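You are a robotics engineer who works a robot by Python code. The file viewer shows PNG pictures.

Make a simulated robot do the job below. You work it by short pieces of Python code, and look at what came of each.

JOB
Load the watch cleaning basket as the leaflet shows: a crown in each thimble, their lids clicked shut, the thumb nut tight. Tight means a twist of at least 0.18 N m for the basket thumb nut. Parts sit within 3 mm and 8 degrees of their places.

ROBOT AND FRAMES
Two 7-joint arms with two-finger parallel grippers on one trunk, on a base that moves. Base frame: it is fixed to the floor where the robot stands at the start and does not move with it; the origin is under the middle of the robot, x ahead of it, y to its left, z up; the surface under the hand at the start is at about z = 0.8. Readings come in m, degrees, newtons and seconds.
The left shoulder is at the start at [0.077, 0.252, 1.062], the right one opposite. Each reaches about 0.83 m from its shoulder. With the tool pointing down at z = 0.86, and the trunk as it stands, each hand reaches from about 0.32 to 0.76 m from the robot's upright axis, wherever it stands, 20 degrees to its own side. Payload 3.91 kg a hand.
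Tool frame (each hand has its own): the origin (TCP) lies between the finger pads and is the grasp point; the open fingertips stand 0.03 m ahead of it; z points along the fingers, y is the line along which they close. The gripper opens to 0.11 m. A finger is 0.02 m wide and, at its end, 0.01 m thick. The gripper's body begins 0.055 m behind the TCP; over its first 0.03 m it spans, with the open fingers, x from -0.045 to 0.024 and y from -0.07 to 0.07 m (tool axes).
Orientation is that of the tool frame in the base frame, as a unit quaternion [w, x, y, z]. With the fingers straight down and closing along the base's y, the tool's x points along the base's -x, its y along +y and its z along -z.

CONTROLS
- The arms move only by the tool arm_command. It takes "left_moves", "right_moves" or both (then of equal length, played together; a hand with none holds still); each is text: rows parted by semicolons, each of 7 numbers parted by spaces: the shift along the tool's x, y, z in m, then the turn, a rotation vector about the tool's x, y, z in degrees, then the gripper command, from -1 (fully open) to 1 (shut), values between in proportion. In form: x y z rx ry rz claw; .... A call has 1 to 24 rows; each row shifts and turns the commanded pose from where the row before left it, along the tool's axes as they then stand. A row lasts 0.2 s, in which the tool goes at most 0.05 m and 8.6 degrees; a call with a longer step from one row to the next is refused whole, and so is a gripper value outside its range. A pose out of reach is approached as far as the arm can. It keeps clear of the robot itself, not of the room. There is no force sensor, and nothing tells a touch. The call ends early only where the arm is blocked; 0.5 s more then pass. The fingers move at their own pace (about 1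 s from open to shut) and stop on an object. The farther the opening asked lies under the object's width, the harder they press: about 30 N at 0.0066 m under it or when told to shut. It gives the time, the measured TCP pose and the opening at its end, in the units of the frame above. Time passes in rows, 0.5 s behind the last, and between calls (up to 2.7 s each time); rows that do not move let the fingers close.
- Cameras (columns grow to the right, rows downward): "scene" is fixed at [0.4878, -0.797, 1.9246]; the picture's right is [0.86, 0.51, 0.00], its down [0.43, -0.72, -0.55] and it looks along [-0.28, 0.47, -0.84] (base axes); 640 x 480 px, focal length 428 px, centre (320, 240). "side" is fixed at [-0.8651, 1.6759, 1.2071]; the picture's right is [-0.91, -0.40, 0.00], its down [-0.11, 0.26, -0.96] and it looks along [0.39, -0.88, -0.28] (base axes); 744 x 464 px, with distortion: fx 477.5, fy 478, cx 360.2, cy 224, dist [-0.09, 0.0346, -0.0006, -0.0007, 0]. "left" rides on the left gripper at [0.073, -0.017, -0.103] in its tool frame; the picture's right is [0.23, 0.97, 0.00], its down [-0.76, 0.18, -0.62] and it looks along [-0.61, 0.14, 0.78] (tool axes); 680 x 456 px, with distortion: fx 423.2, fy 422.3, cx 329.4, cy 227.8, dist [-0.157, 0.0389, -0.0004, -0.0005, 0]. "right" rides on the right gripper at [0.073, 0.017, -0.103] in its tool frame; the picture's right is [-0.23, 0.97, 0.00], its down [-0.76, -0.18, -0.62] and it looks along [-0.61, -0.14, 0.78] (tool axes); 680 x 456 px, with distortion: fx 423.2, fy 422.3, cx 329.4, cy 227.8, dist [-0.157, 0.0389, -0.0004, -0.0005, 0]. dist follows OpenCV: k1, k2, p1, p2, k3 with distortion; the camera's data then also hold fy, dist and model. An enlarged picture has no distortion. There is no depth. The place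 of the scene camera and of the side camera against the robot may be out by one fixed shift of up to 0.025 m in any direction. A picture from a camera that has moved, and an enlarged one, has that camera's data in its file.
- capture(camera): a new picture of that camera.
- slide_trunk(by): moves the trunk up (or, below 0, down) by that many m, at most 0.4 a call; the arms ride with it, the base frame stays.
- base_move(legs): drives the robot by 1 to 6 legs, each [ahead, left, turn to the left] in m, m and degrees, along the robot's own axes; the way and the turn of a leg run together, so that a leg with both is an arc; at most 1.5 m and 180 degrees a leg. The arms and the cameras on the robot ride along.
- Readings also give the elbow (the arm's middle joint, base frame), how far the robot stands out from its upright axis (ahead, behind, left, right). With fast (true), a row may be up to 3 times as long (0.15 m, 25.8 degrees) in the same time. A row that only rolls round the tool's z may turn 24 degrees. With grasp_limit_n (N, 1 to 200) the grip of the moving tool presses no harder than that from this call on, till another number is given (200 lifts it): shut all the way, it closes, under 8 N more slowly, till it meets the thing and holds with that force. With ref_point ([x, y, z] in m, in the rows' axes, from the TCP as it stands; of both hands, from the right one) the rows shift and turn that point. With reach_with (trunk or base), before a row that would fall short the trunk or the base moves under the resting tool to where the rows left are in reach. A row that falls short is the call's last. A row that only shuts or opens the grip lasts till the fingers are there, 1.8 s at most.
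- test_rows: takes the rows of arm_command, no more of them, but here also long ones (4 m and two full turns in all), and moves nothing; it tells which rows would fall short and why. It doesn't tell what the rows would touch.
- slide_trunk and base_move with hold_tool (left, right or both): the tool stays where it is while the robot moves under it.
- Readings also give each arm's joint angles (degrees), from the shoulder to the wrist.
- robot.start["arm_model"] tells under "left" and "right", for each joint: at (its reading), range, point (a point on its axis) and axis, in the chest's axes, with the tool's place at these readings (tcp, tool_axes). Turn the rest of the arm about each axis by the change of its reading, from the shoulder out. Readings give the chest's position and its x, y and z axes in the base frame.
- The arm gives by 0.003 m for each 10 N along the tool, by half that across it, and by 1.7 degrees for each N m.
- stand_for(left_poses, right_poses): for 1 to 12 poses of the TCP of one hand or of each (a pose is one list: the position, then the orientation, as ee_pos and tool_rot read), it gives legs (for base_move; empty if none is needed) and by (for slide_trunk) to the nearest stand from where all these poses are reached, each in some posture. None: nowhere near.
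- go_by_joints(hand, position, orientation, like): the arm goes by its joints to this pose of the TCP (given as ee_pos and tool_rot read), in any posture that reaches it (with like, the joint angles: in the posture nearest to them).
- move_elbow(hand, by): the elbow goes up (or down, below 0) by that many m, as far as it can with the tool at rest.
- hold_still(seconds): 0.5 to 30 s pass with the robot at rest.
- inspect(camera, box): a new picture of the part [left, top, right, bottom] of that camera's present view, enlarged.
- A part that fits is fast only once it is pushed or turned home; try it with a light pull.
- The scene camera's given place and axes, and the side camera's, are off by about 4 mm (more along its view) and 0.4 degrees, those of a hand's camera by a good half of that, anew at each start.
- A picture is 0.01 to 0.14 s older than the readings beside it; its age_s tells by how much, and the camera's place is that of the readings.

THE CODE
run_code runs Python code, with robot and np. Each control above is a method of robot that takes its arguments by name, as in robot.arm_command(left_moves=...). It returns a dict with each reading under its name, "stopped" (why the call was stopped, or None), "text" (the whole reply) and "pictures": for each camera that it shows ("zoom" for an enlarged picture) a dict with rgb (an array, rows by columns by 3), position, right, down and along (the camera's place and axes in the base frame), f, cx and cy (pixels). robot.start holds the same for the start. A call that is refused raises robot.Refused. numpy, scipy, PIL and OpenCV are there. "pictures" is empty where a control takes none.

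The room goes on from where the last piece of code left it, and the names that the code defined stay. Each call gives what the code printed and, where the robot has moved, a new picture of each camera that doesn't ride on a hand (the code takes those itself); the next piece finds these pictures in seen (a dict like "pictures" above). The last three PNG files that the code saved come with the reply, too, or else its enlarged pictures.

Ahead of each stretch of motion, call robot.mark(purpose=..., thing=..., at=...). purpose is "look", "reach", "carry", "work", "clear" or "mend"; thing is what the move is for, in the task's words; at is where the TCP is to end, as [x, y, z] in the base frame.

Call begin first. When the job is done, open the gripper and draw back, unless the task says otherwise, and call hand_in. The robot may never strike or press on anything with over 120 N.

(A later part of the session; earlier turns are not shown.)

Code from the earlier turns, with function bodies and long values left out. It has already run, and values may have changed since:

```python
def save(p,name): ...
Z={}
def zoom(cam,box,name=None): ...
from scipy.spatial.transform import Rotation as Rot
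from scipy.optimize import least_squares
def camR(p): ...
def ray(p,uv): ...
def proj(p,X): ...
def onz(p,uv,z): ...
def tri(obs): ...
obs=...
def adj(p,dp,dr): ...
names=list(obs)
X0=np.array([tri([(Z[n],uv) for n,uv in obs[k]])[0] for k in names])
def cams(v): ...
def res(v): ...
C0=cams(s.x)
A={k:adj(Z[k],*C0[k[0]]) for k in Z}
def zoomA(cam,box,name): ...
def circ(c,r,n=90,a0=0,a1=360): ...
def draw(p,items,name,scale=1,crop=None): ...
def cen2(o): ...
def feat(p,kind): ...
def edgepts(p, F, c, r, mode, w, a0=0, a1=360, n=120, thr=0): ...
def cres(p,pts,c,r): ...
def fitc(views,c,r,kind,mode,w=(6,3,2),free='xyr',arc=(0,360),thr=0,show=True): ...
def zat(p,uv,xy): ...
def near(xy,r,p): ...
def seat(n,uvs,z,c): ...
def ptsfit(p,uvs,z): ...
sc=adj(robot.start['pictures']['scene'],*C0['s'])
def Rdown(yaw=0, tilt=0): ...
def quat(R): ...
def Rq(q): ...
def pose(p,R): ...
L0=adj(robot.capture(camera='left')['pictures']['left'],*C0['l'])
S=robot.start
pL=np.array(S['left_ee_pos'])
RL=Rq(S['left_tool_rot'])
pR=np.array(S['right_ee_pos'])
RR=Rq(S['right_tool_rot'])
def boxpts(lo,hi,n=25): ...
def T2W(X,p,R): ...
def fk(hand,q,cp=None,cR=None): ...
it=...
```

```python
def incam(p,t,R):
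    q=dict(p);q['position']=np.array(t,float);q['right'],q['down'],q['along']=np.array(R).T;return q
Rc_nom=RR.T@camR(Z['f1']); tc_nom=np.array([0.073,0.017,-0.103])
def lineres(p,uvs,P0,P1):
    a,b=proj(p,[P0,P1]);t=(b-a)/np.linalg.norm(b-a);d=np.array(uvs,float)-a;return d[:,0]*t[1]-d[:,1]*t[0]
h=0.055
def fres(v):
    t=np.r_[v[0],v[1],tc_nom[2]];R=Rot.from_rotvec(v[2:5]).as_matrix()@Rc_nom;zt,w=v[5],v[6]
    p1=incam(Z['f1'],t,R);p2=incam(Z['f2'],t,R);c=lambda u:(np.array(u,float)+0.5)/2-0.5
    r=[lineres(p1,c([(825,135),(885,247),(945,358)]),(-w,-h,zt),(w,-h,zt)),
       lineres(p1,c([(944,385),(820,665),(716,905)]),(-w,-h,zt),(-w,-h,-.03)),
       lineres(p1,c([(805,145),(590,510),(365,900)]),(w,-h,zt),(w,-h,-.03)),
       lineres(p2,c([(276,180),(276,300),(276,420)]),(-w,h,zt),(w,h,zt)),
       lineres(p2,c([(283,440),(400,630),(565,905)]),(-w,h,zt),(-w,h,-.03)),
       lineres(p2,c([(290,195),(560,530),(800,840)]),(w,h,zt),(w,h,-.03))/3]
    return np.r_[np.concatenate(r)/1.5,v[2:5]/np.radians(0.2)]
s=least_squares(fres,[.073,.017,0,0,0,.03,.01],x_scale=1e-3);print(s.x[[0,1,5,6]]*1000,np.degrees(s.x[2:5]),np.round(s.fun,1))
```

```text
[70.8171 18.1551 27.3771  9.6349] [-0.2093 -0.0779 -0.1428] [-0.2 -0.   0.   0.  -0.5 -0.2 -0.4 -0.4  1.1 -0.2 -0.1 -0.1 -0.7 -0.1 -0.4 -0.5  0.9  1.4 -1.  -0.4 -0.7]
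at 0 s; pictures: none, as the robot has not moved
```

```python
def ik(hand,p,R,q0,cp,cR,wq=0.0005):
    lim=np.array(S['arm_model'][hand]['range'])
    def f(q):
        pp,RR_,_=fk(hand,q,cp,cR)
        return np.r_[(pp-p)*10,Rot.from_matrix(RR_@R.T).as_rotvec()*3,(q-q0)*wq*0.1]
    s=least_squares(f,np.clip(q0,lim[:,0]+2.1,lim[:,1]-2.1),bounds=(lim[:,0]+2,lim[:,1]-2));return s.x,np.linalg.norm(s.fun[:6])
def chest_at(x,y,h):
    Rz=Rot.from_euler('z',h,degrees=True).as_matrix();return Rz@np.array(S['chest position'])+[x,y,0],Rz@np.array(S['chest axes']).T
GP=np.vstack([boxpts((-.023,-.06,-.098),(.023,.06,-.055),15),boxpts((-.046,-.022,-.108),(-.023,.022,-.06),8),boxpts((.055,-.005,-.128),(.097,.04,-.085),8),circ((0,0,-.13),.035,24),circ((0,0,-.16),.053,24),circ((0,0,-.22),.053,24)])
def leafdist(X):
    a=np.array([0.597,0.803]);u=np.array([0.152,0.26]);Lg=np.linalg.norm(u);u/=Lg;n=np.array([u[1],-u[0]])
    d=X[:,[0,2]]-a;s=d@u;t=d@n
    e=np.c_[np.maximum(0,np.maximum(-s,s-Lg)),np.maximum(0,np.maximum(-t,t-0.006)),np.maximum(0,0.265-X[:,1])]
    return np.linalg.norm(e,axis=1).min()
POST=np.array([0.6093,0.1951])
for th0 in (0,20,30,40,60,100):
    out=[]
    for th in (th0,th0+120,th0+240):
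        psi=(th+110)%180-110
        c=POST+0.026*np.array([np.cos(np.radians(th)),np.sin(np.radians(th))])
        out.append((th,psi,round(1000*leafdist(T2W(GP,np.r_[c,0.84],Rdown(psi))))))
    print(out)
print('nut',[(psi,round(1000*leafdist(T2W(GP,np.r_[POST,0.90],Rdown(psi))))) for psi in range(60,-300,-30)])
print('yellow',[(psi,round(1000*leafdist(T2W(GP,np.r_[0.7456,0.193,0.83],Rdown(psi))))) for psi in range(30,-40,-10)])
cp,cR=chest_at(0.12,0.05,28)
q=np.array(S['right_joint angles'])
for p,psi in [((.7476,-.056,.83),0),((.609,.195,.92),0),((.66,.086,.83),0),((.638,.195,.84),0),((.66,-.14,.83),-60),((.595,.22,.84),-60),((.595,.17,.84),60),((.7456,.193,.83),0),((.577,-.1875,.83),0),((.7476,-.18,.83),0),((.609,.195,.92),50)]:
    q,e=ik('right',np.array(p),Rdown(psi),q,cp,cR);pts=fk('right',q,cp,cR)[2];d=pts[5]-pts[3]
    print(p,psi,np.round(q),'%.4f'%e,'elbow',np.round(pts[3],2),'head %.0f'%np.degrees(np.arctan2(d[1],d[0])))
```

```text
[(0, 0, 10), (120, -60, 10), (240, 60, 60)]
[(20, 20, 12), (140, -40, 19), (260, -100, 9)]
[(30, 30, 15), (150, -30, 20), (270, -90, 16)]
[(40, 40, 7), (160, -20, 24), (280, -80, 26)]
[(60, 60, 10), (180, 0, 40), (300, -60, 41)]
[(100, -80, 11), (220, 40, 55), (340, -20, 19)]
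nut [(60, 52), (30, 52), (0, 47), (-30, 37), (-60, 37), (-90, 47), (-120, 11), (-150, 20), (-180, 47), (-210, 37), (-240, 37), (-270, 49)]
yellow [(30, 19), (20, 19), (10, 19), (0, 19), (-10, 16), (-20, 1), (-30, 0)]
(0.7476, -0.056, 0.83) 0 [ 109.   66.  -80.  102.  -96.   89. -116.] 0.0000 elbow [ 0.58 -0.32  1.03] head 58
(0.609, 0.195, 0.92) 0 [121.  28. -80. 102. -89.  99. -79.] 0.0000 elbow [ 0.64 -0.11  1.06] head 96
(0.66, 0.086, 0.83) 0 [112.  47. -85. 109. -97.  90. -91.] 0.0000 elbow [ 0.63 -0.22  1.02] head 84
(0.638, 0.195, 0.84) 0 [114.  29. -85.  97. -97.  92. -85.] 0.0000 elbow [ 0.64 -0.11  1.02] head 90
(0.66, -0.14, 0.83) -60 [111.  86. -87. 124. -95.  84. -55.] 0.0000 elbow [ 0.51 -0.4   1.05] head 60
(0.595, 0.22, 0.84) -60 [116.  24. -88.  99. -96.  91. -17.] 0.0000 elbow [ 0.64 -0.09  1.03] head 97
(0.595, 0.17, 0.84) 60 [ 118.   33.  -90.  109.  -94.   89. -136.] 0.0000 elbow [ 0.64 -0.14  1.04] head 98
(0.7456, 0.193, 0.83) 0 [ 117.   26.  -89.   73.  -94.   88. -105.] 0.0000 elbow [ 0.64 -0.1   1.04] head 69
(0.577, -0.1875, 0.83) 0 [ 114.  103.  -93.  140.  -97.   82. -115.] 0.0000 elbow [ 0.42 -0.45  1.07] head 59
(0.7476, -0.18, 0.83) 0 [ 116.   82.  -91.  103.  -92.   84. -131.] 0.0000 elbow [ 0.52 -0.39  1.05] head 43
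(0.609, 0.195, 0.92) 50 [ 127.   29.  -88.  102.  -85.   94. -129.] 0.0000 elbow [ 0.64 -0.11  1.09] head 96
at 0 s; pictures: none, as the robot has not moved
```

```python
robot.mark(purpose='reach',thing='blue tray',at=[0.7476,-0.056,0.83])
r=robot.base_move(legs=[[0.13,0.02,28]]);print(r['text']);ST=r
r=robot.capture(camera='right');save(r['pictures']['right'],'a.png');P1=r['pictures']['right'];print(r.keys())
p=np.array(ST['right_ee_pos']);R=Rq(ST['right_tool_rot'])
print((P1['position']-p)@R, camR(P1).T@R)
```

```text
time_s: 1.9
left_ee_pos: [0.3561, 0.3251, 1.0601]
left_tool_rot: [0.001, -0.248, 0.969, -0.001]
left_width: 0.1099
left_joint angles: [133.4, 33.6, -63.6, 125.4, -62.1, 109.8, -80.9]
left_elbow: [0.235, 0.5848, 1.1337]
right_ee_pos: [0.5483, 0.0448, 1.0756]
right_tool_rot: [0.001, -0.248, 0.969, 0.0]
right_width: 0.1101
right_joint angles: [133.2, 46.9, -62.3, 121.6, -62.7, 115.2, -97.2]
right_elbow: [0.622, -0.2133, 1.1245]
trunk travel left (down, up): [-0.325, 0.189]
robot x, y, heading: [0.1239, 0.0527, 28.7]
stands out: [0.431, 0.312, 0.487, 0.552]
chest position: [0.1701, 0.0781, 1.0732]
chest axes: [[0.743, 0.4048, -0.533], [-0.4782, 0.8782, 0.0004], [0.4682, 0.2546, 0.8461]]
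dict_keys(['stopped', 'text', 'taken', 'pictures'])
[ 0.073   0.0164 -0.1039] [[-0.2298  0.9732  0.0014]
 [-0.7613 -0.1788 -0.6233]
 [-0.6064 -0.1442  0.782 ]]
at 2 s; pictures: scene, side, a.png
```

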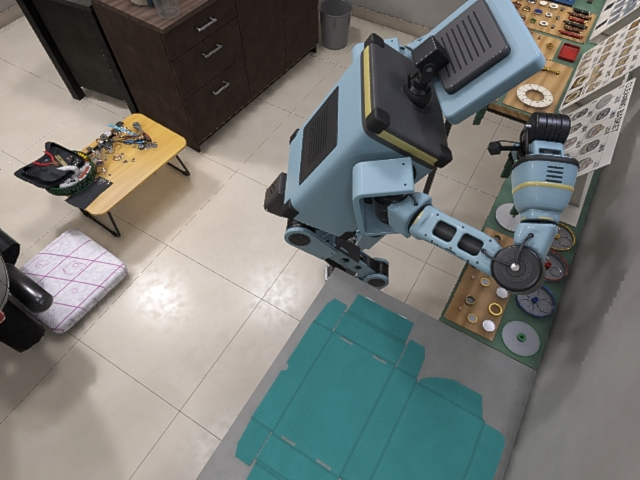

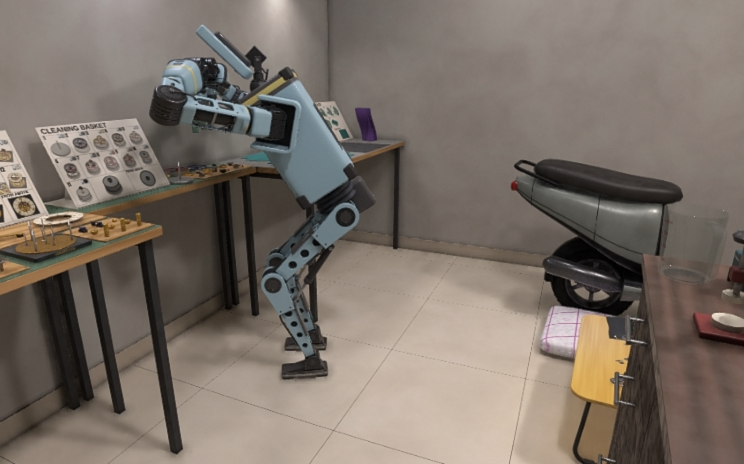

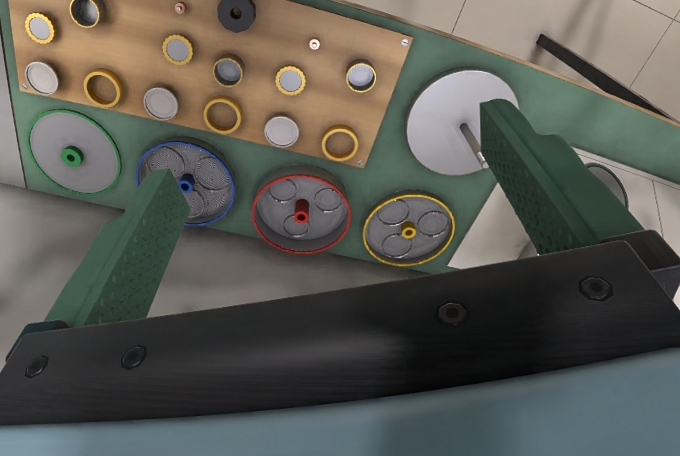

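```python
zoom('right',[340,20,520,190],'k1');zoom('right',[240,140,470,280],'k2');zoom('right',[5,60,245,230],'k3')
for n in ('k1','k2','k3'): print(Z[n]['position'],Z[n]['along'],Z[n]['f'])
```

```text
[0.4762 0.0241 1.1794] [ 0.6026  0.1652 -0.7807] 1035.9
[0.4762 0.0241 1.1794] [ 0.6026  0.1652 -0.7807] 1225.7
[0.4762 0.0241 1.1794] [ 0.6026  0.1652 -0.7807] 1004.9
at 2 s; pictures: k1.png, k2.png, k3.png
```

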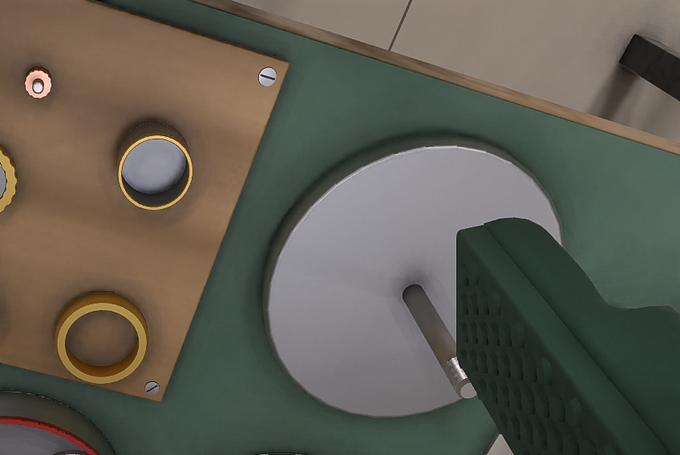

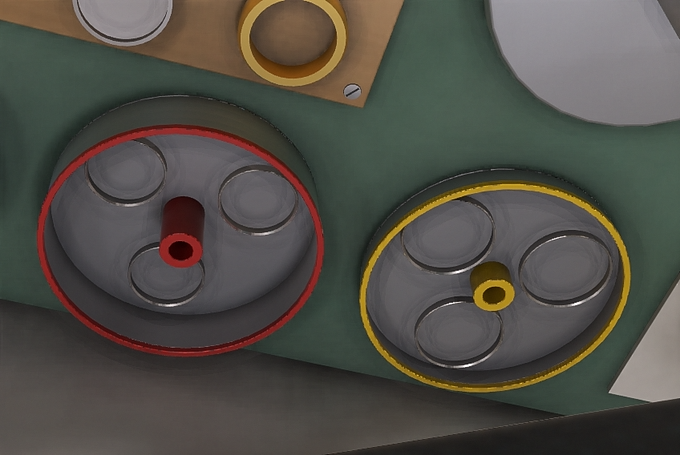

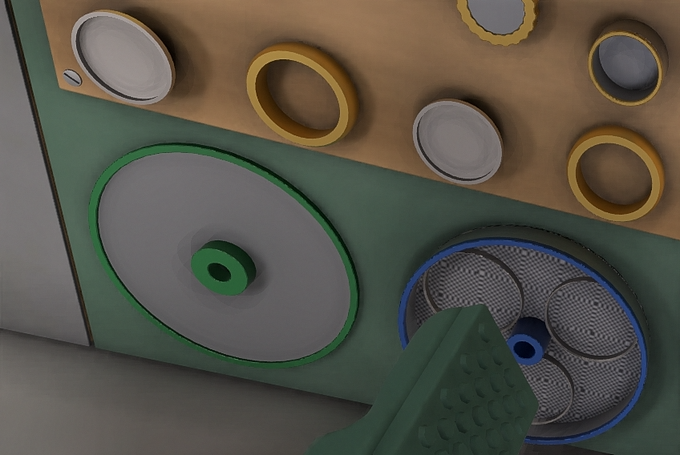

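```python
def meanR(Rs): return Rot.from_matrix(np.array(Rs)).mean().as_matrix()
Rc_nom=meanR([RR.T@camR(Z['f1']),Rq(ST['right_tool_rot']).T@camR(P1)])
STOP={};PS={}
def addstop(name,st,pic):
    p1=np.array(st['right_ee_pos']);R1=Rq(st['right_tool_rot'])
    R2=camR(pic)@Rc_nom.T;R=meanR([R1,R2]);p2=np.array(pic['position'])-R2@tc_nom
    STOP[name]=dict(p=(p1+p2)/2,R=R,p1=p1,p2=p2,R1=R1,R2=R2,st=st)
addstop('S0',S,Z['f1']);addstop('S1',ST,P1)
for n in ('r1','r2','r3','r4','f1','f2'): PS[n]='S0'
for n in ('k1','k2','k3'): PS[n]='S1'
def blob(n,uv,rad,kind='gray',mode=0,z=0.81,r=None):
    # refine the centre of a small horizontal circle
    p=Z[n] if n not in A else A[n];c=onz(p,uv,z)
    v=fitc([p],c,rad,kind,mode,w=(3,2),show=False);return tuple(proj(p,v[:3])[0]),v[3]
obs['scrA']+=[('k1',(267.5,76.5))];obs['cr1']+=[('k1',(38,86.5))];obs['th1']+=[('k1',(155,172))];obs['scrD']+=[('k1',(152,387.5)),('k2',(352,91.5))]
obs['ptip']+=[('k1',(468,391.5))];obs['scrC']+=[('k3',(72,77.5)),('r4',(41.5,341))]
obs['cr3']+=[('r3',(237,150.5))]
obs['redhub']=[('k2',(181,249.5)),('s7',(336,230)),('d2',(283,90))]
obs['yelhub']=[('k2',(493.5,295)),('s6',(317,245))]
obs['bluehub']=[('k3',(525,349)),('s8',(305.5,231)),('d3',(156,73))]
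obs['greenhub']=[('k3',(219,271.5)),('s5',(277,331)),('d3',(418,36))]
for k,(rad,kind,mode,z) in dict(scrA=(.0033,'sat',1,.8024),scrB=(.0033,'sat',1,.8024),scrC=(.0033,'sat',1,.8024),scrD=(.0033,'sat',1,.8024),redhub=(.0044,'gray',1,.8213),yelhub=(.0044,'gray',1,.8093),bluehub=(.0044,'gray',1,.8123),greenhub=(.0044,'gray',1,.8057),th1=(.0122,'gold','r',.8163),th3=(.0122,'gold','r',.8163)).items():
    for i,(n,uv) in enumerate(obs[k]):
        if n[0]=='d': continue
        u,rr=blob(n,uv,rad,kind,mode,z);print(k,n,np.round(np.array(u)-uv,1),'%.2f'%(rr*1000),end=' | ')
        if np.abs(np.array(u)-uv).max()<2.5: obs[k][i]=(n,u)
    print()
def fres2(t,R,zt,w):
    p1=incam(Z['f1'],t,R);p2=incam(Z['f2'],t,R);c=lambda u:(np.array(u,float)+0.5)/2-0.5;h=0.055
    r=[lineres(p1,c([(825,135),(885,247),(945,358)]),(-w,-h,zt),(w,-h,zt)),
       lineres(p1,c([(944,385),(820,665),(716,905)]),(-w,-h,zt),(-w,-h,-.03)),
       lineres(p1,c([(805,145),(590,510),(365,900)]),(w,-h,zt),(w,-h,-.03)),
       lineres(p2,c([(276,180),(276,300),(276,420)]),(-w,h,zt),(w,h,zt)),
       lineres(p2,c([(283,440),(400,630),(565,905)]),(-w,h,zt),(-w,h,-.03)),
       lineres(p2,c([(290,195),(560,530),(800,840)]),(w,h,zt),(w,h,-.03))/3]
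    return np.concatenate(r)/2.5
LM={k:x for k,x in zip(names,least_squares(res,np.r_[np.zeros(27),X0.ravel()],x_scale=0.001).x[27:].reshape(-1,3))} if False else {}
def BA(verbose=True):
    global C0,MT,LM,SP
    nm=list(obs);sn=list(STOP)
    X0=np.array([LM[k] if k in LM else tri([(A.get(n,Z[n]),uv) for n,uv in obs[k]])[0] for k in nm])
    def un(v):
        c={a:(v[3+6*i:6+6*i]+(v[:3] if a in 'sd' else 0),v[6+6*i:9+6*i]) for i,a in enumerate('sdl')}
        t=tc_nom+v[21:24];Rm=Rot.from_rotvec(v[24:27]).as_matrix()@Rc_nom
        sp={k:(STOP[k]['p']+v[29+6*i:32+6*i],Rot.from_rotvec(v[32+6*i:35+6*i]).as_matrix()@STOP[k]['R']) for i,k in enumerate(sn)}
        return c,t,Rm,sp,v[29+6*len(sn):].reshape(-1,3)
    def f(v):
        c,t,Rm,sp,X=un(v);R=[];pc={}
        for k,x in zip(nm,X):
            for n,uv in obs[k]:
                if n not in pc:
                    pc[n]=incam(Z[n],sp[PS[n]][0]+sp[PS[n]][1]@t,sp[PS[n]][1]@Rm) if n in PS else adj(Z[n],*c[n[0]])
                R+=list((proj(pc[n],x)[0]-uv)/(0.6 if n[0]!='d' and k not in('pbase',) else 1.2))
        R+=list(v[:3]/0.02)
        for i,a in enumerate('sdl'):
            w=v[3+6*i:9+6*i]; s=1 if a in 'sd' else 0.6
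            R+=list(w[:3]/(0.003*s))+list(w[3:]/(np.radians(0.3)*s))
        R+=list(v[21:24]/0.002)+list(v[24:27]/np.radians(0.2))
        for i in range(len(sn)): R+=list(v[29+6*i:32+6*i]/0.0005)+list(v[32+6*i:35+6*i]/np.radians(0.08))
        for g in (['scrA','scrB','scrC','scrD'],['cr1','cr2','cr3'],['th1','th3']):
            zz=np.array([X[nm.index(k),2] for k in g]);R+=list((zz-zz.mean())/0.0001)
        R+=list((X[nm.index('ptip'),:2]-X[nm.index('pbase'),:2])/0.0001)
        return np.r_[R,fres2(t,Rm,v[27],v[28])]
    v0=np.r_[np.zeros(27),0.028,0.0096,np.zeros(6*len(sn)),X0.ravel()];v0[:3]=[0.002,-0.005,-0.017]
    s=least_squares(f,v0,x_scale=0.001,loss='soft_l1')
    c,t,Rm,SP,X=un(s.x);C0.update(c);MT=dict(t=t,R=Rm,zt=s.x[27],w=s.x[28]);LM=dict(zip(nm,X))
    if verbose:
        print('cost',s.cost,'n',len(s.fun),'max',np.abs(s.fun).max());print('mount',t*1000,np.degrees(s.x[24:27]),'tip',s.x[27]*1000)
        for i,k in enumerate(sn): print(k,s.x[29+6*i:32+6*i]*1000,np.degrees(s.x[32+6*i:35+6*i]))
        for k in nm: print(k,np.round(LM[k]*1000,2))
    for n in Z:
        if n in PS: A[n]=incam(Z[n],SP[PS[n]][0]+SP[PS[n]][1]@t,SP[PS[n]][1]@Rm)
        elif n[0] in 'sdl': A[n]=adj(Z[n],*C0[n[0]])
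BA()
```

```text
scrA r2 [0.4 0.1] 3.01 | scrA l2 [-0.3  0.4] 3.00 | scrA s2 [-0.7  0.1] 3.08 | scrA s1 [-0.7  0.1] 3.09 | scrA k1 [-0.3  0.1] 3.08 | 
scrB r1 [-0.1 -0.3] 2.98 | scrB s3 [-0.6 -0.2] 3.27 | 
scrC r1 [-0.2 -0.1] 2.87 | scrC s3 [-0.  -0.1] 3.25 | scrC k3 [-0.6  0.1] 3.00 | scrC r4 [-0.6  0.2] 3.02 | 
scrD s1 [-0.5 -0.4] 3.03 | scrD s2 [ 0.4 -0.4] 3.00 | scrD k1 [-0.5  0.5] 3.02 | scrD k2 [-0.1  0.1] 3.02 | 
redhub k2 [-0.7  0.8] 4.45 | redhub s7 [-0.4 -0.2] 4.41 | 
yelhub k2 [ 0.1 -0.1] 4.44 | yelhub s6 [-0.4  0. ] 4.42 | 
bluehub k3 [-1.1  0.5] 4.48 | bluehub s8 [-0.4 -0.2] 4.44 | 
greenhub k3 [-0.2  0.4] 4.45 | greenhub s5 [-0.5 -0.3] 4.45 | 
th1 r2 [-3.9  0.3] 12.30 | th1 l2 [ 0.2 -1.5] 12.27 | th1 s2 [0.1 0.4] 12.25 | th1 k1 [-0.8 -1.3] 12.35 | 
th3 r1 [-1.2  1. ] 12.32 | th3 s3 [-1.2  1.7] 12.26 | th3 l3 [-0.1  0.3] 12.36 | 
cost 21.122438627491636 n 182 max 2.7311657118235715
mount [  70.946    18.6785 -101.2924] [-0.1046 -0.1948 -0.0622] tip 28.841418076855486
S0 [0.0529 0.2244 0.0576] [ 0.0127 -0.0094  0.0219]
S1 [ 0.0797 -0.1602 -0.1437] [-0.0085 -0.017  -0.0259]
scrA [551.85 115.06 803.39]
cr1 [573.51  40.55 812.25]
cr3 [ 575.12 -185.59  812.27]
cr2 [571.46 -75.62 812.21]
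scrB [ 550.97 -223.51  803.41]
scrC [ 676.32 -223.78  803.4 ]
scrD [677.09 114.93 803.4 ]
ptip [608.44 196.13 882.12]
pbase [608.42 196.14 810.07]
th1 [588.08  86.21 816.96]
th3 [ 588.51 -151.99  816.91]
redhub [746.44  70.83 822.4 ]
yelhub [744.53 194.34 810.18]
bluehub [746.01 -54.59 813.66]
greenhub [ 745.58 -179.9   806.87]
at 2 s; pictures: none, as the robot has not moved
```

```python
from scipy.spatial.transform import Slerp
CMD=dict(p=SP['S1'][0].copy(),R=SP['S1'][1].copy(),g=-1.0)
def claw(w): return float(np.clip(1-2*w/0.11,-1,1))
def yawof(R): return np.degrees(np.arctan2(-R[0,1],R[1,1]))
def mkrows(poses,C=None):
    C=C or CMD;p,R=C['p'],C['R'];rows=[]
    for pp,Rn,g in poses:
        d=R.T@(pp-p);rv=np.degrees(Rot.from_matrix(R.T@Rn).as_rotvec())
        rows.append(' '.join('%.5f'%x for x in d)+' '+' '.join('%.3f'%x for x in rv)+' %.4f'%g);p,R=pp,Rn
    return '; '.join(rows)
def path(wps,R1=None,g=None,v=0.042,w=7.5,rnd=0.03,span=(0,1),gspan=(0,0.6),endv=0.3,C=None,nmin=1):
    C=C or CMD;P=[C['p']]+[np.array(x,float) for x in wps];R0=C['R'];R1=R0 if R1 is None else R1;g0=C['g'];g=g0 if g is None else g
    pts=[P[0]]
    for i in range(1,len(P)-1):
        a,b,c=P[i-1],P[i],P[i+1];la,lc=np.linalg.norm(b-a),np.linalg.norm(c-b)
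        rr=rnd[i-1] if isinstance(rnd,(list,tuple)) else rnd
        ra=min(rr,la*(0.5 if i>1 else 0.9));rc=min(rr,lc*(0.5 if i<len(P)-2 else 0.9))
        s0=b+(a-b)/la*ra;s1=b+(c-b)/lc*rc
        for t in np.linspace(0,1,15): pts.append((1-t)**2*s0+2*t*(1-t)*b+t*t*s1)
    pts.append(P[-1]);pts=np.array(pts);sl=np.r_[0,np.cumsum(np.linalg.norm(np.diff(pts,axis=0),axis=1)+1e-12)];L=sl[-1]
    rv=Rot.from_matrix(R1@R0.T).as_rotvec();ang=np.degrees(np.linalg.norm(rv))
    for N in range(nmin,60):
        k=np.arange(N)+0.5;sp=np.minimum(1,np.minimum(endv+0.3*(k-0.5),endv+0.3*(N-k-0.5)));u=np.cumsum(sp)/sp.sum()
        f=np.clip((u-span[0])/(span[1]-span[0]),0,1)
        if L*sp.max()/sp.sum()<=v*sp.max()+1e-9 and ang*np.diff(np.r_[0,f]).max()<=w: break
    out=[]
    for ui,fi in zip(u,f):
        pp=np.array([np.interp(ui*L,sl,pts[:,j]) for j in range(3)]);gi=np.clip((ui-gspan[0])/(gspan[1]-gspan[0]),0,1)
        out.append((pp,Rot.from_rotvec(rv*fi).as_matrix()@R0,g0+(g-g0)*gi))
    return out
LOG=[]
def run(poses,quiet=False,**kw):
    global ST
    for i in range(0,len(poses),24):
        ch=poses[i:i+24]
        ST=robot.arm_command(right_moves=mkrows(ch),**kw)
        CMD.update(p=ch[-1][0].copy(),R=ch[-1][1].copy(),g=ch[-1][2])
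        p=np.array(ST['right_ee_pos']);R=Rq(ST['right_tool_rot']);e=np.degrees(Rot.from_matrix(R@CMD['R'].T).as_rotvec())
        LOG.append((dict(CMD),ST))
        if not quiet or ST['stopped']: print('t',ST['time_s'],'rows',len(ch),'cmd',np.round(CMD['p']*1000,1),'yaw %.1f'%yawof(CMD['R']),'err',np.round((p-CMD['p'])*1000,1),np.round(e,2),'w',ST['right_width'],'q',ST['right_joint angles'],'elb',ST['right_elbow'],'stop',ST['stopped'])
        if ST['stopped']: print(ST['text']);raise RuntimeError('stopped')
    return ST
def test(poses):
    print(robot.test_rows(right_moves=mkrows(poses[:24]))['text'])
def look(name,box=None):
    pic=robot.capture(camera='right')['pictures']['right'];addstop(name,ST,pic);STOP[name]['cmd']=dict(CMD)
    s=STOP[name];SP[name]=(s['p'],s['R']);Z[name]=pic;PS[name]=name;A[name]=incam(pic,s['p']+s['R']@MT['t'],s['R']@MT['R']);save(pic,name+'.png')
    print(name,'picpose-cmd',np.round((s['p2']-CMD['p'])*1000,1),np.round(np.degrees(Rot.from_matrix(s['R2']@CMD['R'].T).as_rotvec()),2))
    return A[name]
def zoomS(stop,box,name):
    p=zoom('right',box,name);PS[name]=stop;sp=SP[stop];A[name]=incam(p,sp[0]+sp[1]@MT['t'],sp[1]@MT['R']);return A[name]
ZT=MT['zt']
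b=LM['bluehub']
pp=path([[b[0]-0.01,b[1]+0.005,0.92],[b[0],b[1],0.853]],Rdown(0),claw(0.034),span=(0,0.75),rnd=0.05)
test(pp)
run(pp);look('H1');print(ST['text'])
```

```text
every row is in reach
t 4.6 rows 11 cmd [746.  -54.6 853. ] yaw 0.0 err [ 0.5 -0.2 -0.4] [ 0.11 -0.    0.11] w 0.034 q [118.9, 67.1, -88.9, 102.4, -91.7, 88.2, -116.2] elb [0.5849, -0.3207, 1.0535] stop None
H1 picpose-cmd [ 0.1 -0.2 -1.1] [0.08 0.03 0.13]
time_s: 4.6
left_ee_pos: [0.357, 0.327, 1.0601]
left_tool_rot: [0.001, -0.248, 0.969, -0.001]
left_width: 0.1099
left_joint angles: [133.5, 33.6, -63.6, 125.4, -62.1, 109.8, -80.9]
left_elbow: [0.2348, 0.5873, 1.1331]
right_ee_pos: [0.7465, -0.0548, 0.8526]
right_tool_rot: [0.0, -0.001, 1.0, 0.001]
right_width: 0.034
right_joint angles: [118.9, 67.1, -88.9, 102.4, -91.7, 88.2, -116.2]
right_elbow: [0.5849, -0.3207, 1.0535]
right joints allow a turn about the tool's z of: [280.0, -50.0]
trunk travel left (down, up): [-0.325, 0.189]
robot x, y, heading: [0.1242, 0.053, 28.7]
stands out: [0.554, 0.312, 0.487, 0.614]
chest position: [0.1692, 0.0788, 1.0737]
chest axes: [[0.7424, 0.4047, -0.5339], [-0.4787, 0.878, 0.0], [0.4688, 0.2556, 0.8455]]
at 5 s; pictures: scene, side, H1.png
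```

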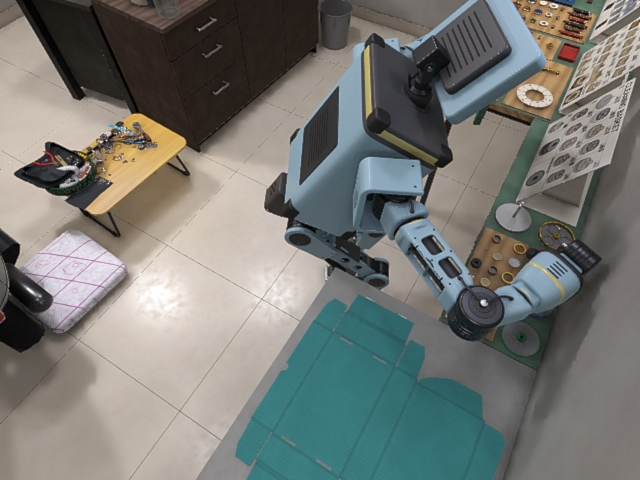

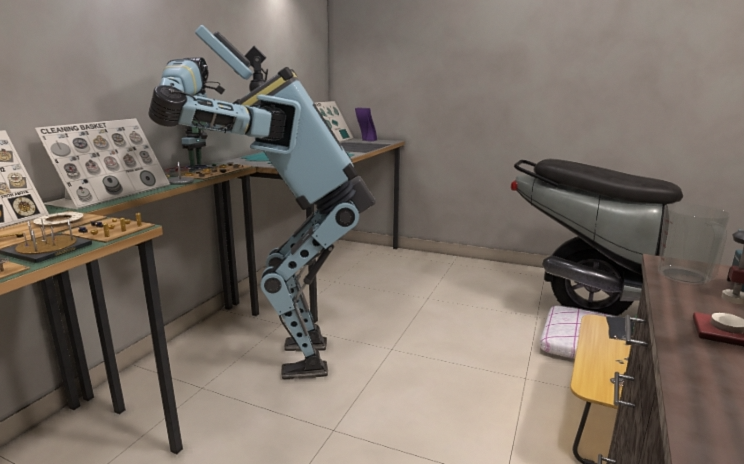

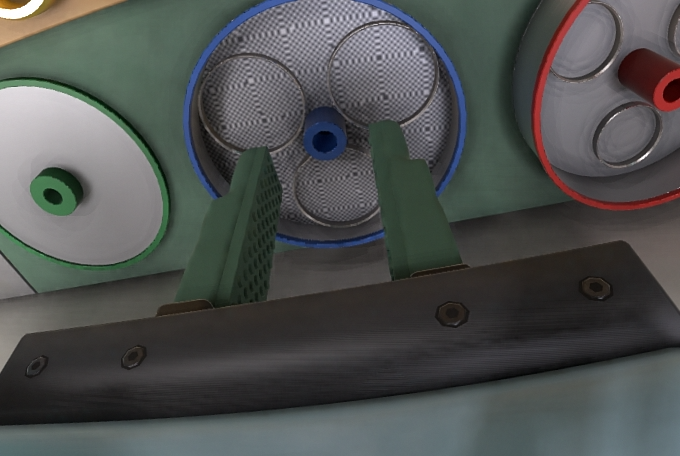

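```python
def zoomAt(stop,X,half,name):
    u=proj(A[stop],X)[0];hw=half;hh=half*456/680
    x0=np.clip(u[0]-hw,0,680-2*hw);y0=np.clip(u[1]-hh,0,456-2*hh)
    return zoomS(stop,[x0,y0,x0+2*hw,y0+2*hh],name)
def zoomF(cam,X,half,name):
    p=adj(S['pictures'][cam],*C0['s' if cam=='scene' else 'd']);u=proj(p,X)[0];k=0.75 if cam=='scene' else 464/744
    return zoomA(cam,[u[0]-half,u[1]-half*k,u[0]+half,u[1]+half*k],name)
def fingers(p,R,w,n=20):
    return [(T2W(boxpts((-.0096,s*w/2,0.0),(.0096,s*(w/2+.009),ZT),n),p,R),(255,255,0)) for s in (1,-1)]
for k,nm in (('bluehub','h1a'),('greenhub','h1b'),('redhub','h1c')):
    p=zoomAt('H1',LM[k],90,nm);v=fitc([p],LM[k],0.0045,'gray',1,w=(12,5,3),free='xy');print(k,(v[:3]-LM[k])*1000)
    obs[k].append((nm,tuple(proj(p,v[:3])[0])))
BA(True)
draw(A['h1a'],fingers(*SP['H1'],0.034)+[circ(LM['bluehub'],0.008),circ(LM['bluehub'],0.0045)],'a',2)
p=zoomF('side',[0.746,-0.055,0.83],25,'dh1');draw(p,fingers(*SP['H1'],0.034),'b',2);
```

```text
fit [744.71 -53.96 813.66   4.5 ] n 113 med 0.44
bluehub [-1.3015  0.6282  0.    ]
   fit [ 744.09 -178.82  806.87    4.5 ] n 119 med 0.69
greenhub [-1.4913  1.0781  0.    ]
   fit [745.16  71.47 822.4    4.5 ] n 86 med 0.72
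redhub [-1.2795  0.6389  0.    ]
cost 22.73782079931579 n 194 max 3.0581217448734637
mount [  70.8615   18.575  -101.4231] [-0.1267 -0.1339 -0.0991] tip 28.799668020261905
S0 [-0.0084  0.3462  0.0092] [ 0.0153 -0.0049  0.0327]
S1 [-0.2106 -0.0014 -0.1582] [ 0.0209  0.0086 -0.0334]
H1 [ 0.4513 -0.27    0.0642] [-0.0429 -0.0057  0.0049]
scrA [551.1  115.29 803.47]
cr1 [572.79  40.81 812.33]
cr3 [ 574.5  -185.21  812.35]
cr2 [570.79 -75.31 812.29]
scrB [ 550.39 -223.12  803.49]
scrC [ 675.55 -223.27  803.47]
scrD [676.21 115.18 803.48]
ptip [607.67 196.29 882.19]
pbase [607.65 196.3  810.13]
th1 [587.33  86.47 817.03]
th3 [ 587.86 -151.62  816.98]
redhub [745.47  71.14 822.49]
yelhub [743.52 194.54 810.31]
bluehub [745.11 -54.26 813.76]
greenhub [ 744.69 -179.35  806.82]
at 5 s; pictures: a.png, dh1.png, b.png
```

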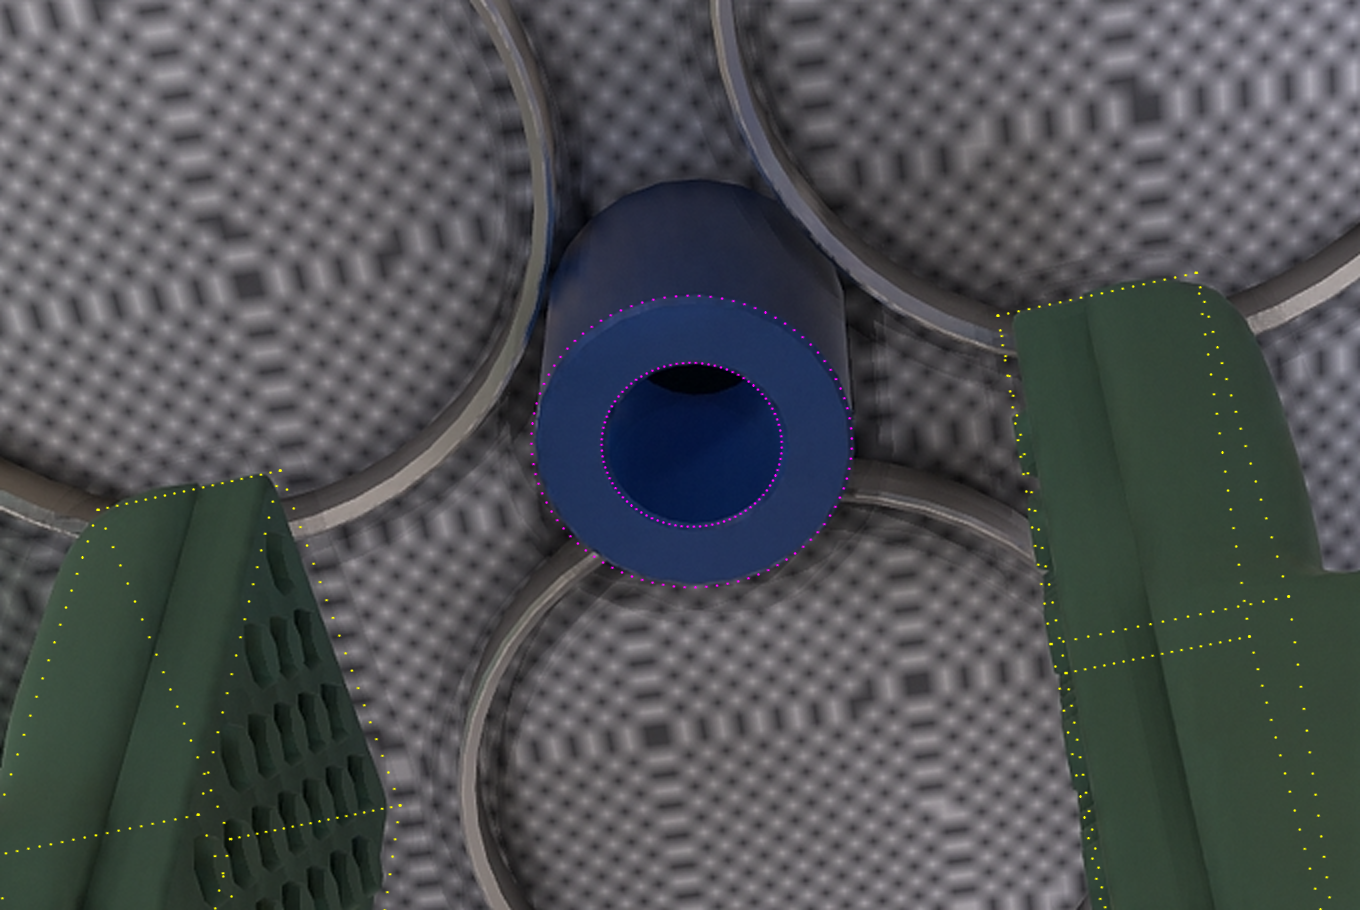

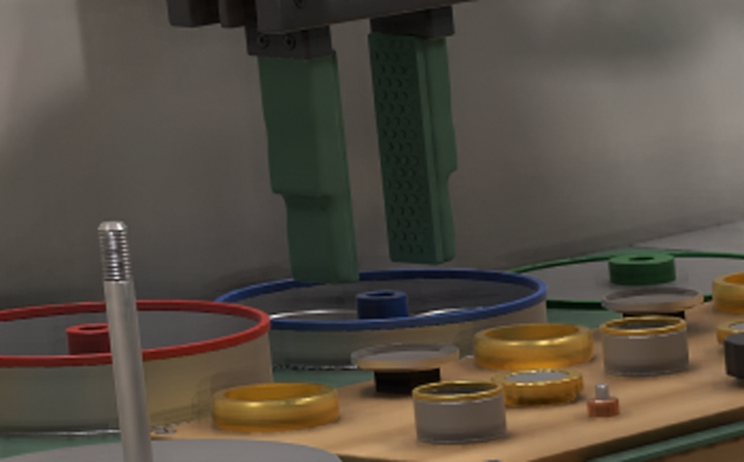

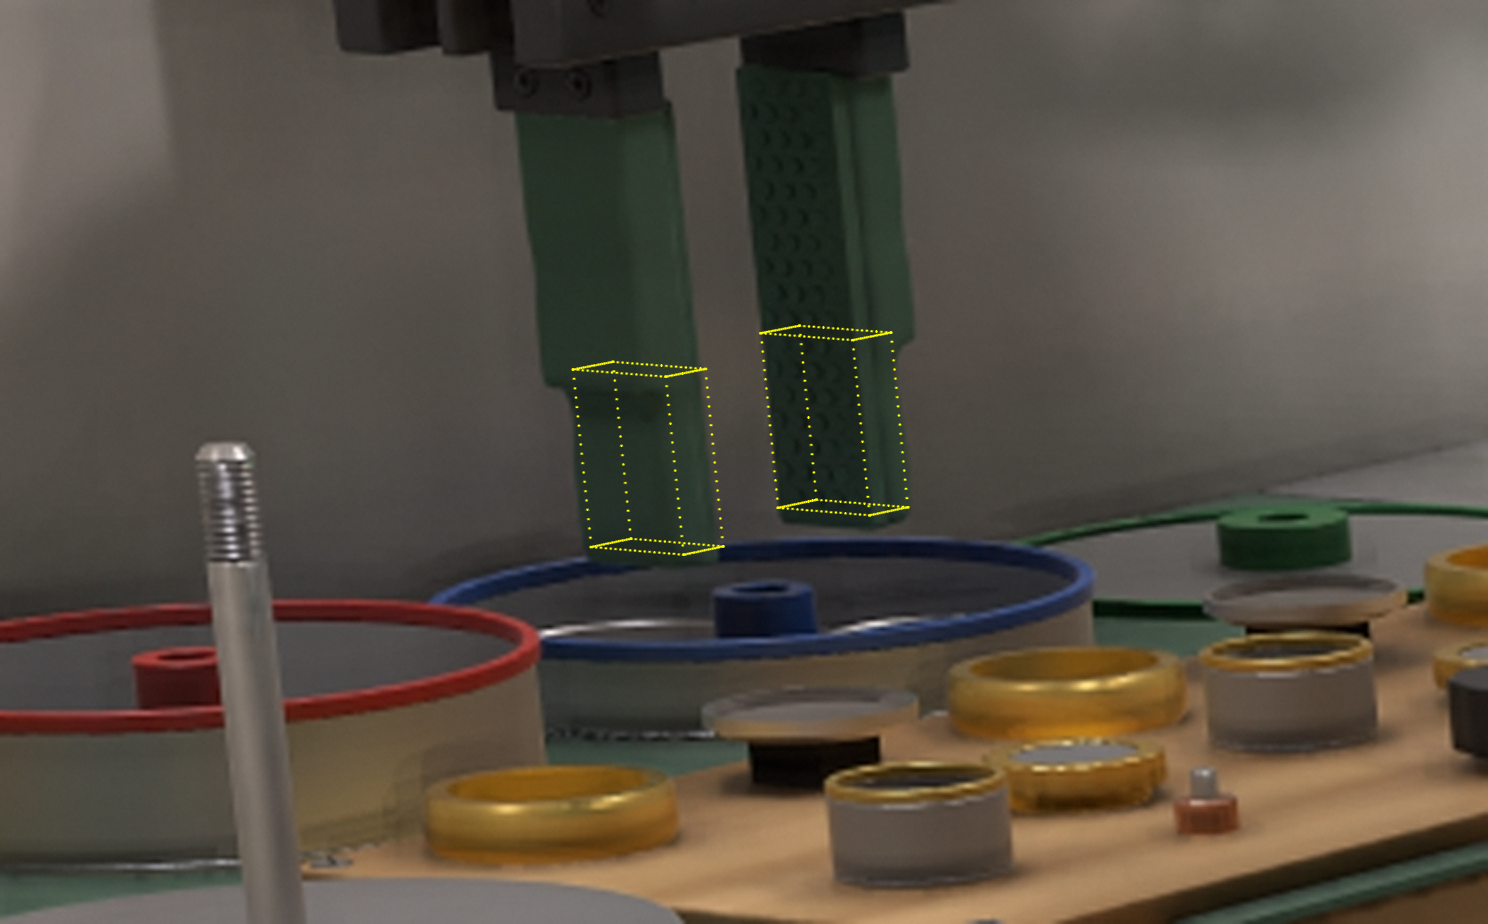

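```python
c2=lambda u:(np.array(u,float)+0.5)/2-0.5
def fres2(t,R,zt,w):
    p1=incam(Z['f1'],t,R);p2=incam(Z['f2'],t,R);p3=incam(Z['h1a'],t,R);c=c2;h=0.055+DH;g=0.017+DH
    r=[lineres(p1,c([(825,135),(885,247),(945,358)]),(-w,-h,zt),(w,-h,zt)),
       lineres(p1,c([(944,385),(820,665),(716,905)]),(-w,-h,zt),(-w,-h,-.03)),
       lineres(p1,c([(805,145),(590,510),(365,900)]),(w,-h,zt),(w,-h,-.03))/2,
       lineres(p2,c([(276,180),(276,300),(276,420)]),(-w,h,zt),(w,h,zt)),
       lineres(p2,c([(283,440),(400,630),(565,905)]),(-w,h,zt),(-w,h,-.03)),
       lineres(p3,c([(273,485),(330,640),(385,795)]),(-w,-g,zt),(w,-g,zt)),
       lineres(p3,c([(1013,330),(1028,470),(1043,600)]),(-w,g,zt),(w,g,zt)),
       lineres(p3,c([(130,498),(200,485),(260,475)]),(w,-g,zt),(w,-g-.01,zt))/2,
       lineres(p3,c([(1025,313),(1090,298),(1150,284)]),(w,g,zt),(w,g+.01,zt))/2]
    return np.concatenate(r)/2.5
for DH in (0.0,0.0003,0.0005,0.0007,0.0009):
    s=least_squares(lambda v:fres2(np.r_[v[0],v[1],-0.1014],MT['R'],v[2],v[3]),[.071,.018,.03,.01],x_scale=1e-3);print(DH,s.x*1000,s.cost)
```

```text
0.0 [70.8352 18.6442 28.4702  9.6761] 9.741358959294109
0.0003 [71.2669 18.7772 29.4003  9.6901] 6.299131578505907
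0.0005 [71.5551 18.8661 30.0226  9.699 ] 6.105815789634735
0.0007 [71.8437 18.9553 30.6469  9.7076] 7.538796003496184
0.0009 [72.1327 19.0446 31.2729  9.7159] 10.552350250379938
at 5 s; pictures: none, as the robot has not moved
```

```python
DH=0.00055
BA(True);ZT=MT['zt']
draw(A['dh1'],fingers(*SP['H1'],0.034+2*DH),'b',2,crop=(180,130,560,360))
print('pose-cmd',(SP['H1'][0]-CMD['p'])*1000,np.degrees(Rot.from_matrix(SP['H1'][1]@CMD['R'].T).as_rotvec()))
p=zoomS('H1',[160,0,500,260],'h1d');b=LM['bluehub']
v=fitc([p],b-[0,0,0.0002],0.052,'blue',-1,w=(6,4,3),free='xyr',arc=[(-25,25),(70,170),(200,290)])
v2=fitc([p],b-[0,0,0.0002],0.050,'blue',1,w=(6,4,3),free='xyr',arc=[(70,170),(200,290)])
its=[circ(v,v[3]),circ(v2,v2[3])]
for a in (0.5,120.5,240.5):
    c=np.r_[b[:2]+0.029*np.array([np.cos(np.radians(a)),np.sin(np.radians(a))]),0.8022];its+=[(circ(c,0.020),(255,0,0))]
draw(p,its,'a',2);
```

```text
cost 25.722456317508406 n 203 max 3.433302008459693
mount [  71.5995   18.8794 -101.4368] [-0.1134 -0.1375 -0.095 ] tip 30.0550011059059
S0 [-0.0124  0.2813  0.0107] [ 0.0146 -0.0037  0.028 ]
S1 [-0.1991  0.1312 -0.175 ] [ 0.0372  0.0105 -0.0245]
H1 [ 0.4436 -0.4352  0.078 ] [-0.0419 -0.0056  0.0043]
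scrA [550.36 115.34 803.51]
cr1 [572.05  40.88 812.37]
cr3 [ 573.76 -185.1   812.4 ]
cr2 [570.05 -75.22 812.34]
scrB [ 549.66 -223.    803.53]
scrC [ 674.81 -223.17  803.52]
scrD [675.47 115.24 803.52]
ptip [606.92 196.34 882.22]
pbase [606.9  196.35 810.17]
th1 [586.59  86.52 817.07]
th3 [ 587.13 -151.52  817.03]
redhub [744.72  71.21 822.54]
yelhub [742.77 194.6  810.35]
bluehub [744.37 -54.16 813.81]
greenhub [ 743.94 -179.25  806.88]
pose-cmd [ 0.7303 -0.6415 -0.6514] [0.053  0.0088 0.1283]
   fit [744.35 -54.04 813.61  51.97] n 329 med 0.25
   fit [744.32 -54.06 813.61  49.49] n 231 med 0.24
at 5 s; pictures: b.png, h1d.png, a.png
```

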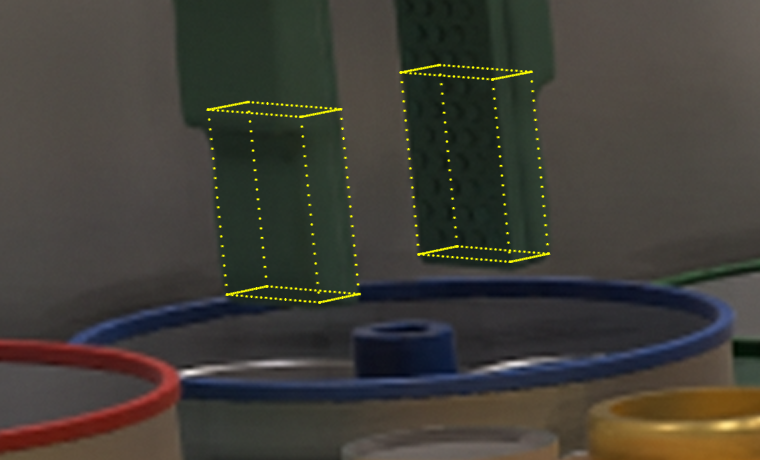

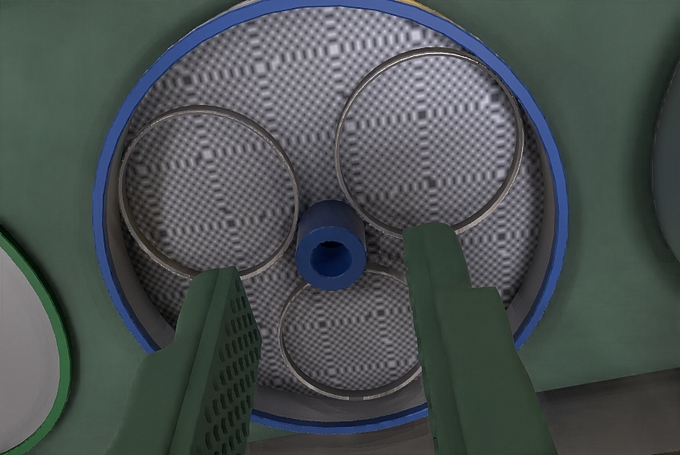

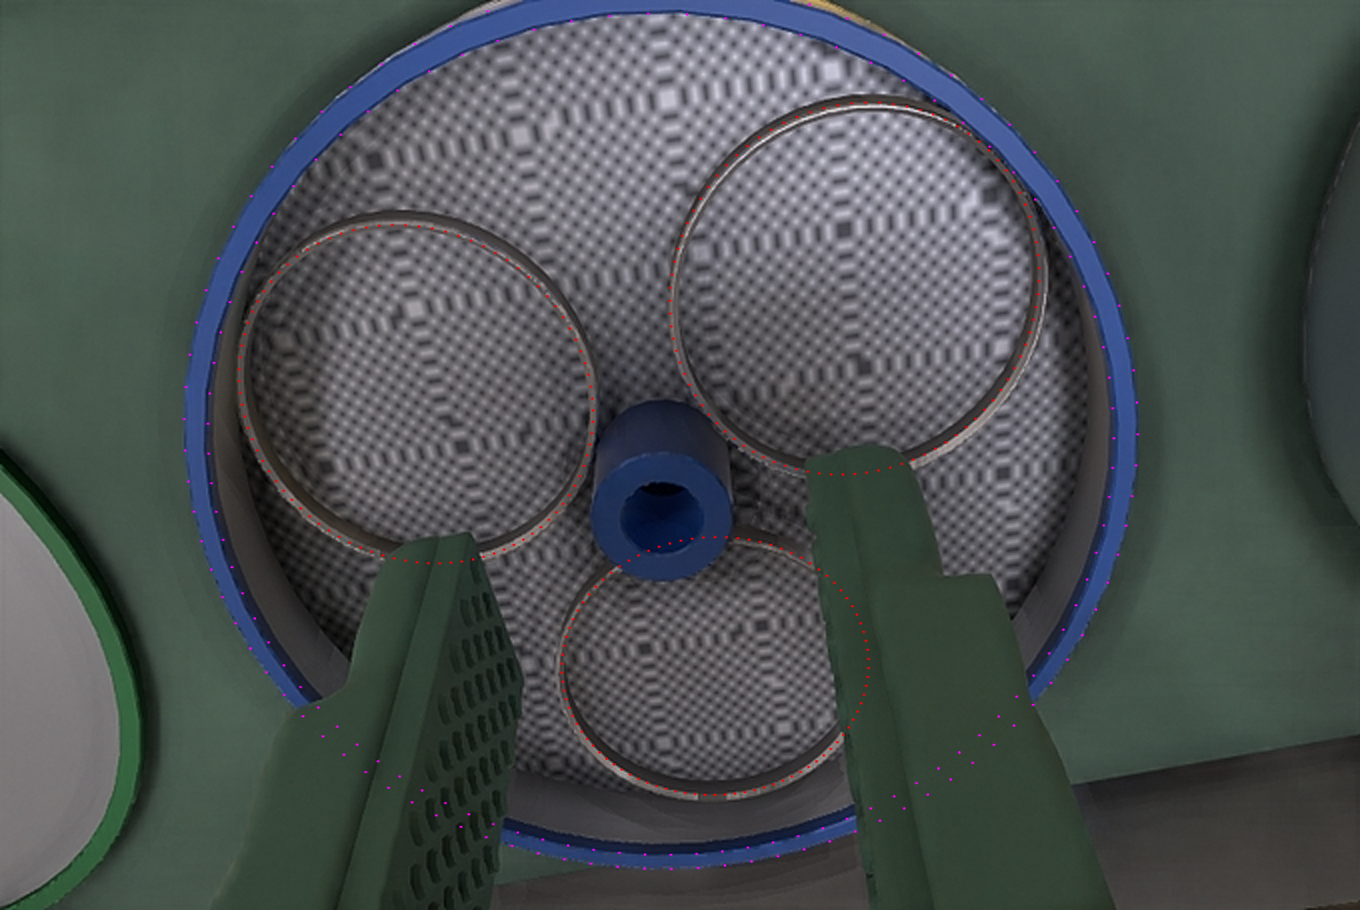

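```python
def postmodel():
    P=LM['ptip'];return [circ(P,0.0027,30),circ(P-[0,0,0.001],0.0037,30),circ(P-[0,0,0.016],0.004,30),circ(P-[0,0,0.045],0.004,30),circ([P[0],P[1],0.8102],0.004,30),circ([P[0],P[1],0.8095],0.055,120)]
p=zoomF('scene',LM['ptip']-[0,0,0.035],16,'sp');draw(p,postmodel(),'a',2)
p=zoomF('side',LM['ptip']-[0,0,0.035],20,'dp');draw(p,postmodel(),'b',2)
draw(A['k1'],postmodel(),'c',3,crop=(370,260,520,420));
```

```text
at 5 s; pictures: dp.png, b.png, c.png
```

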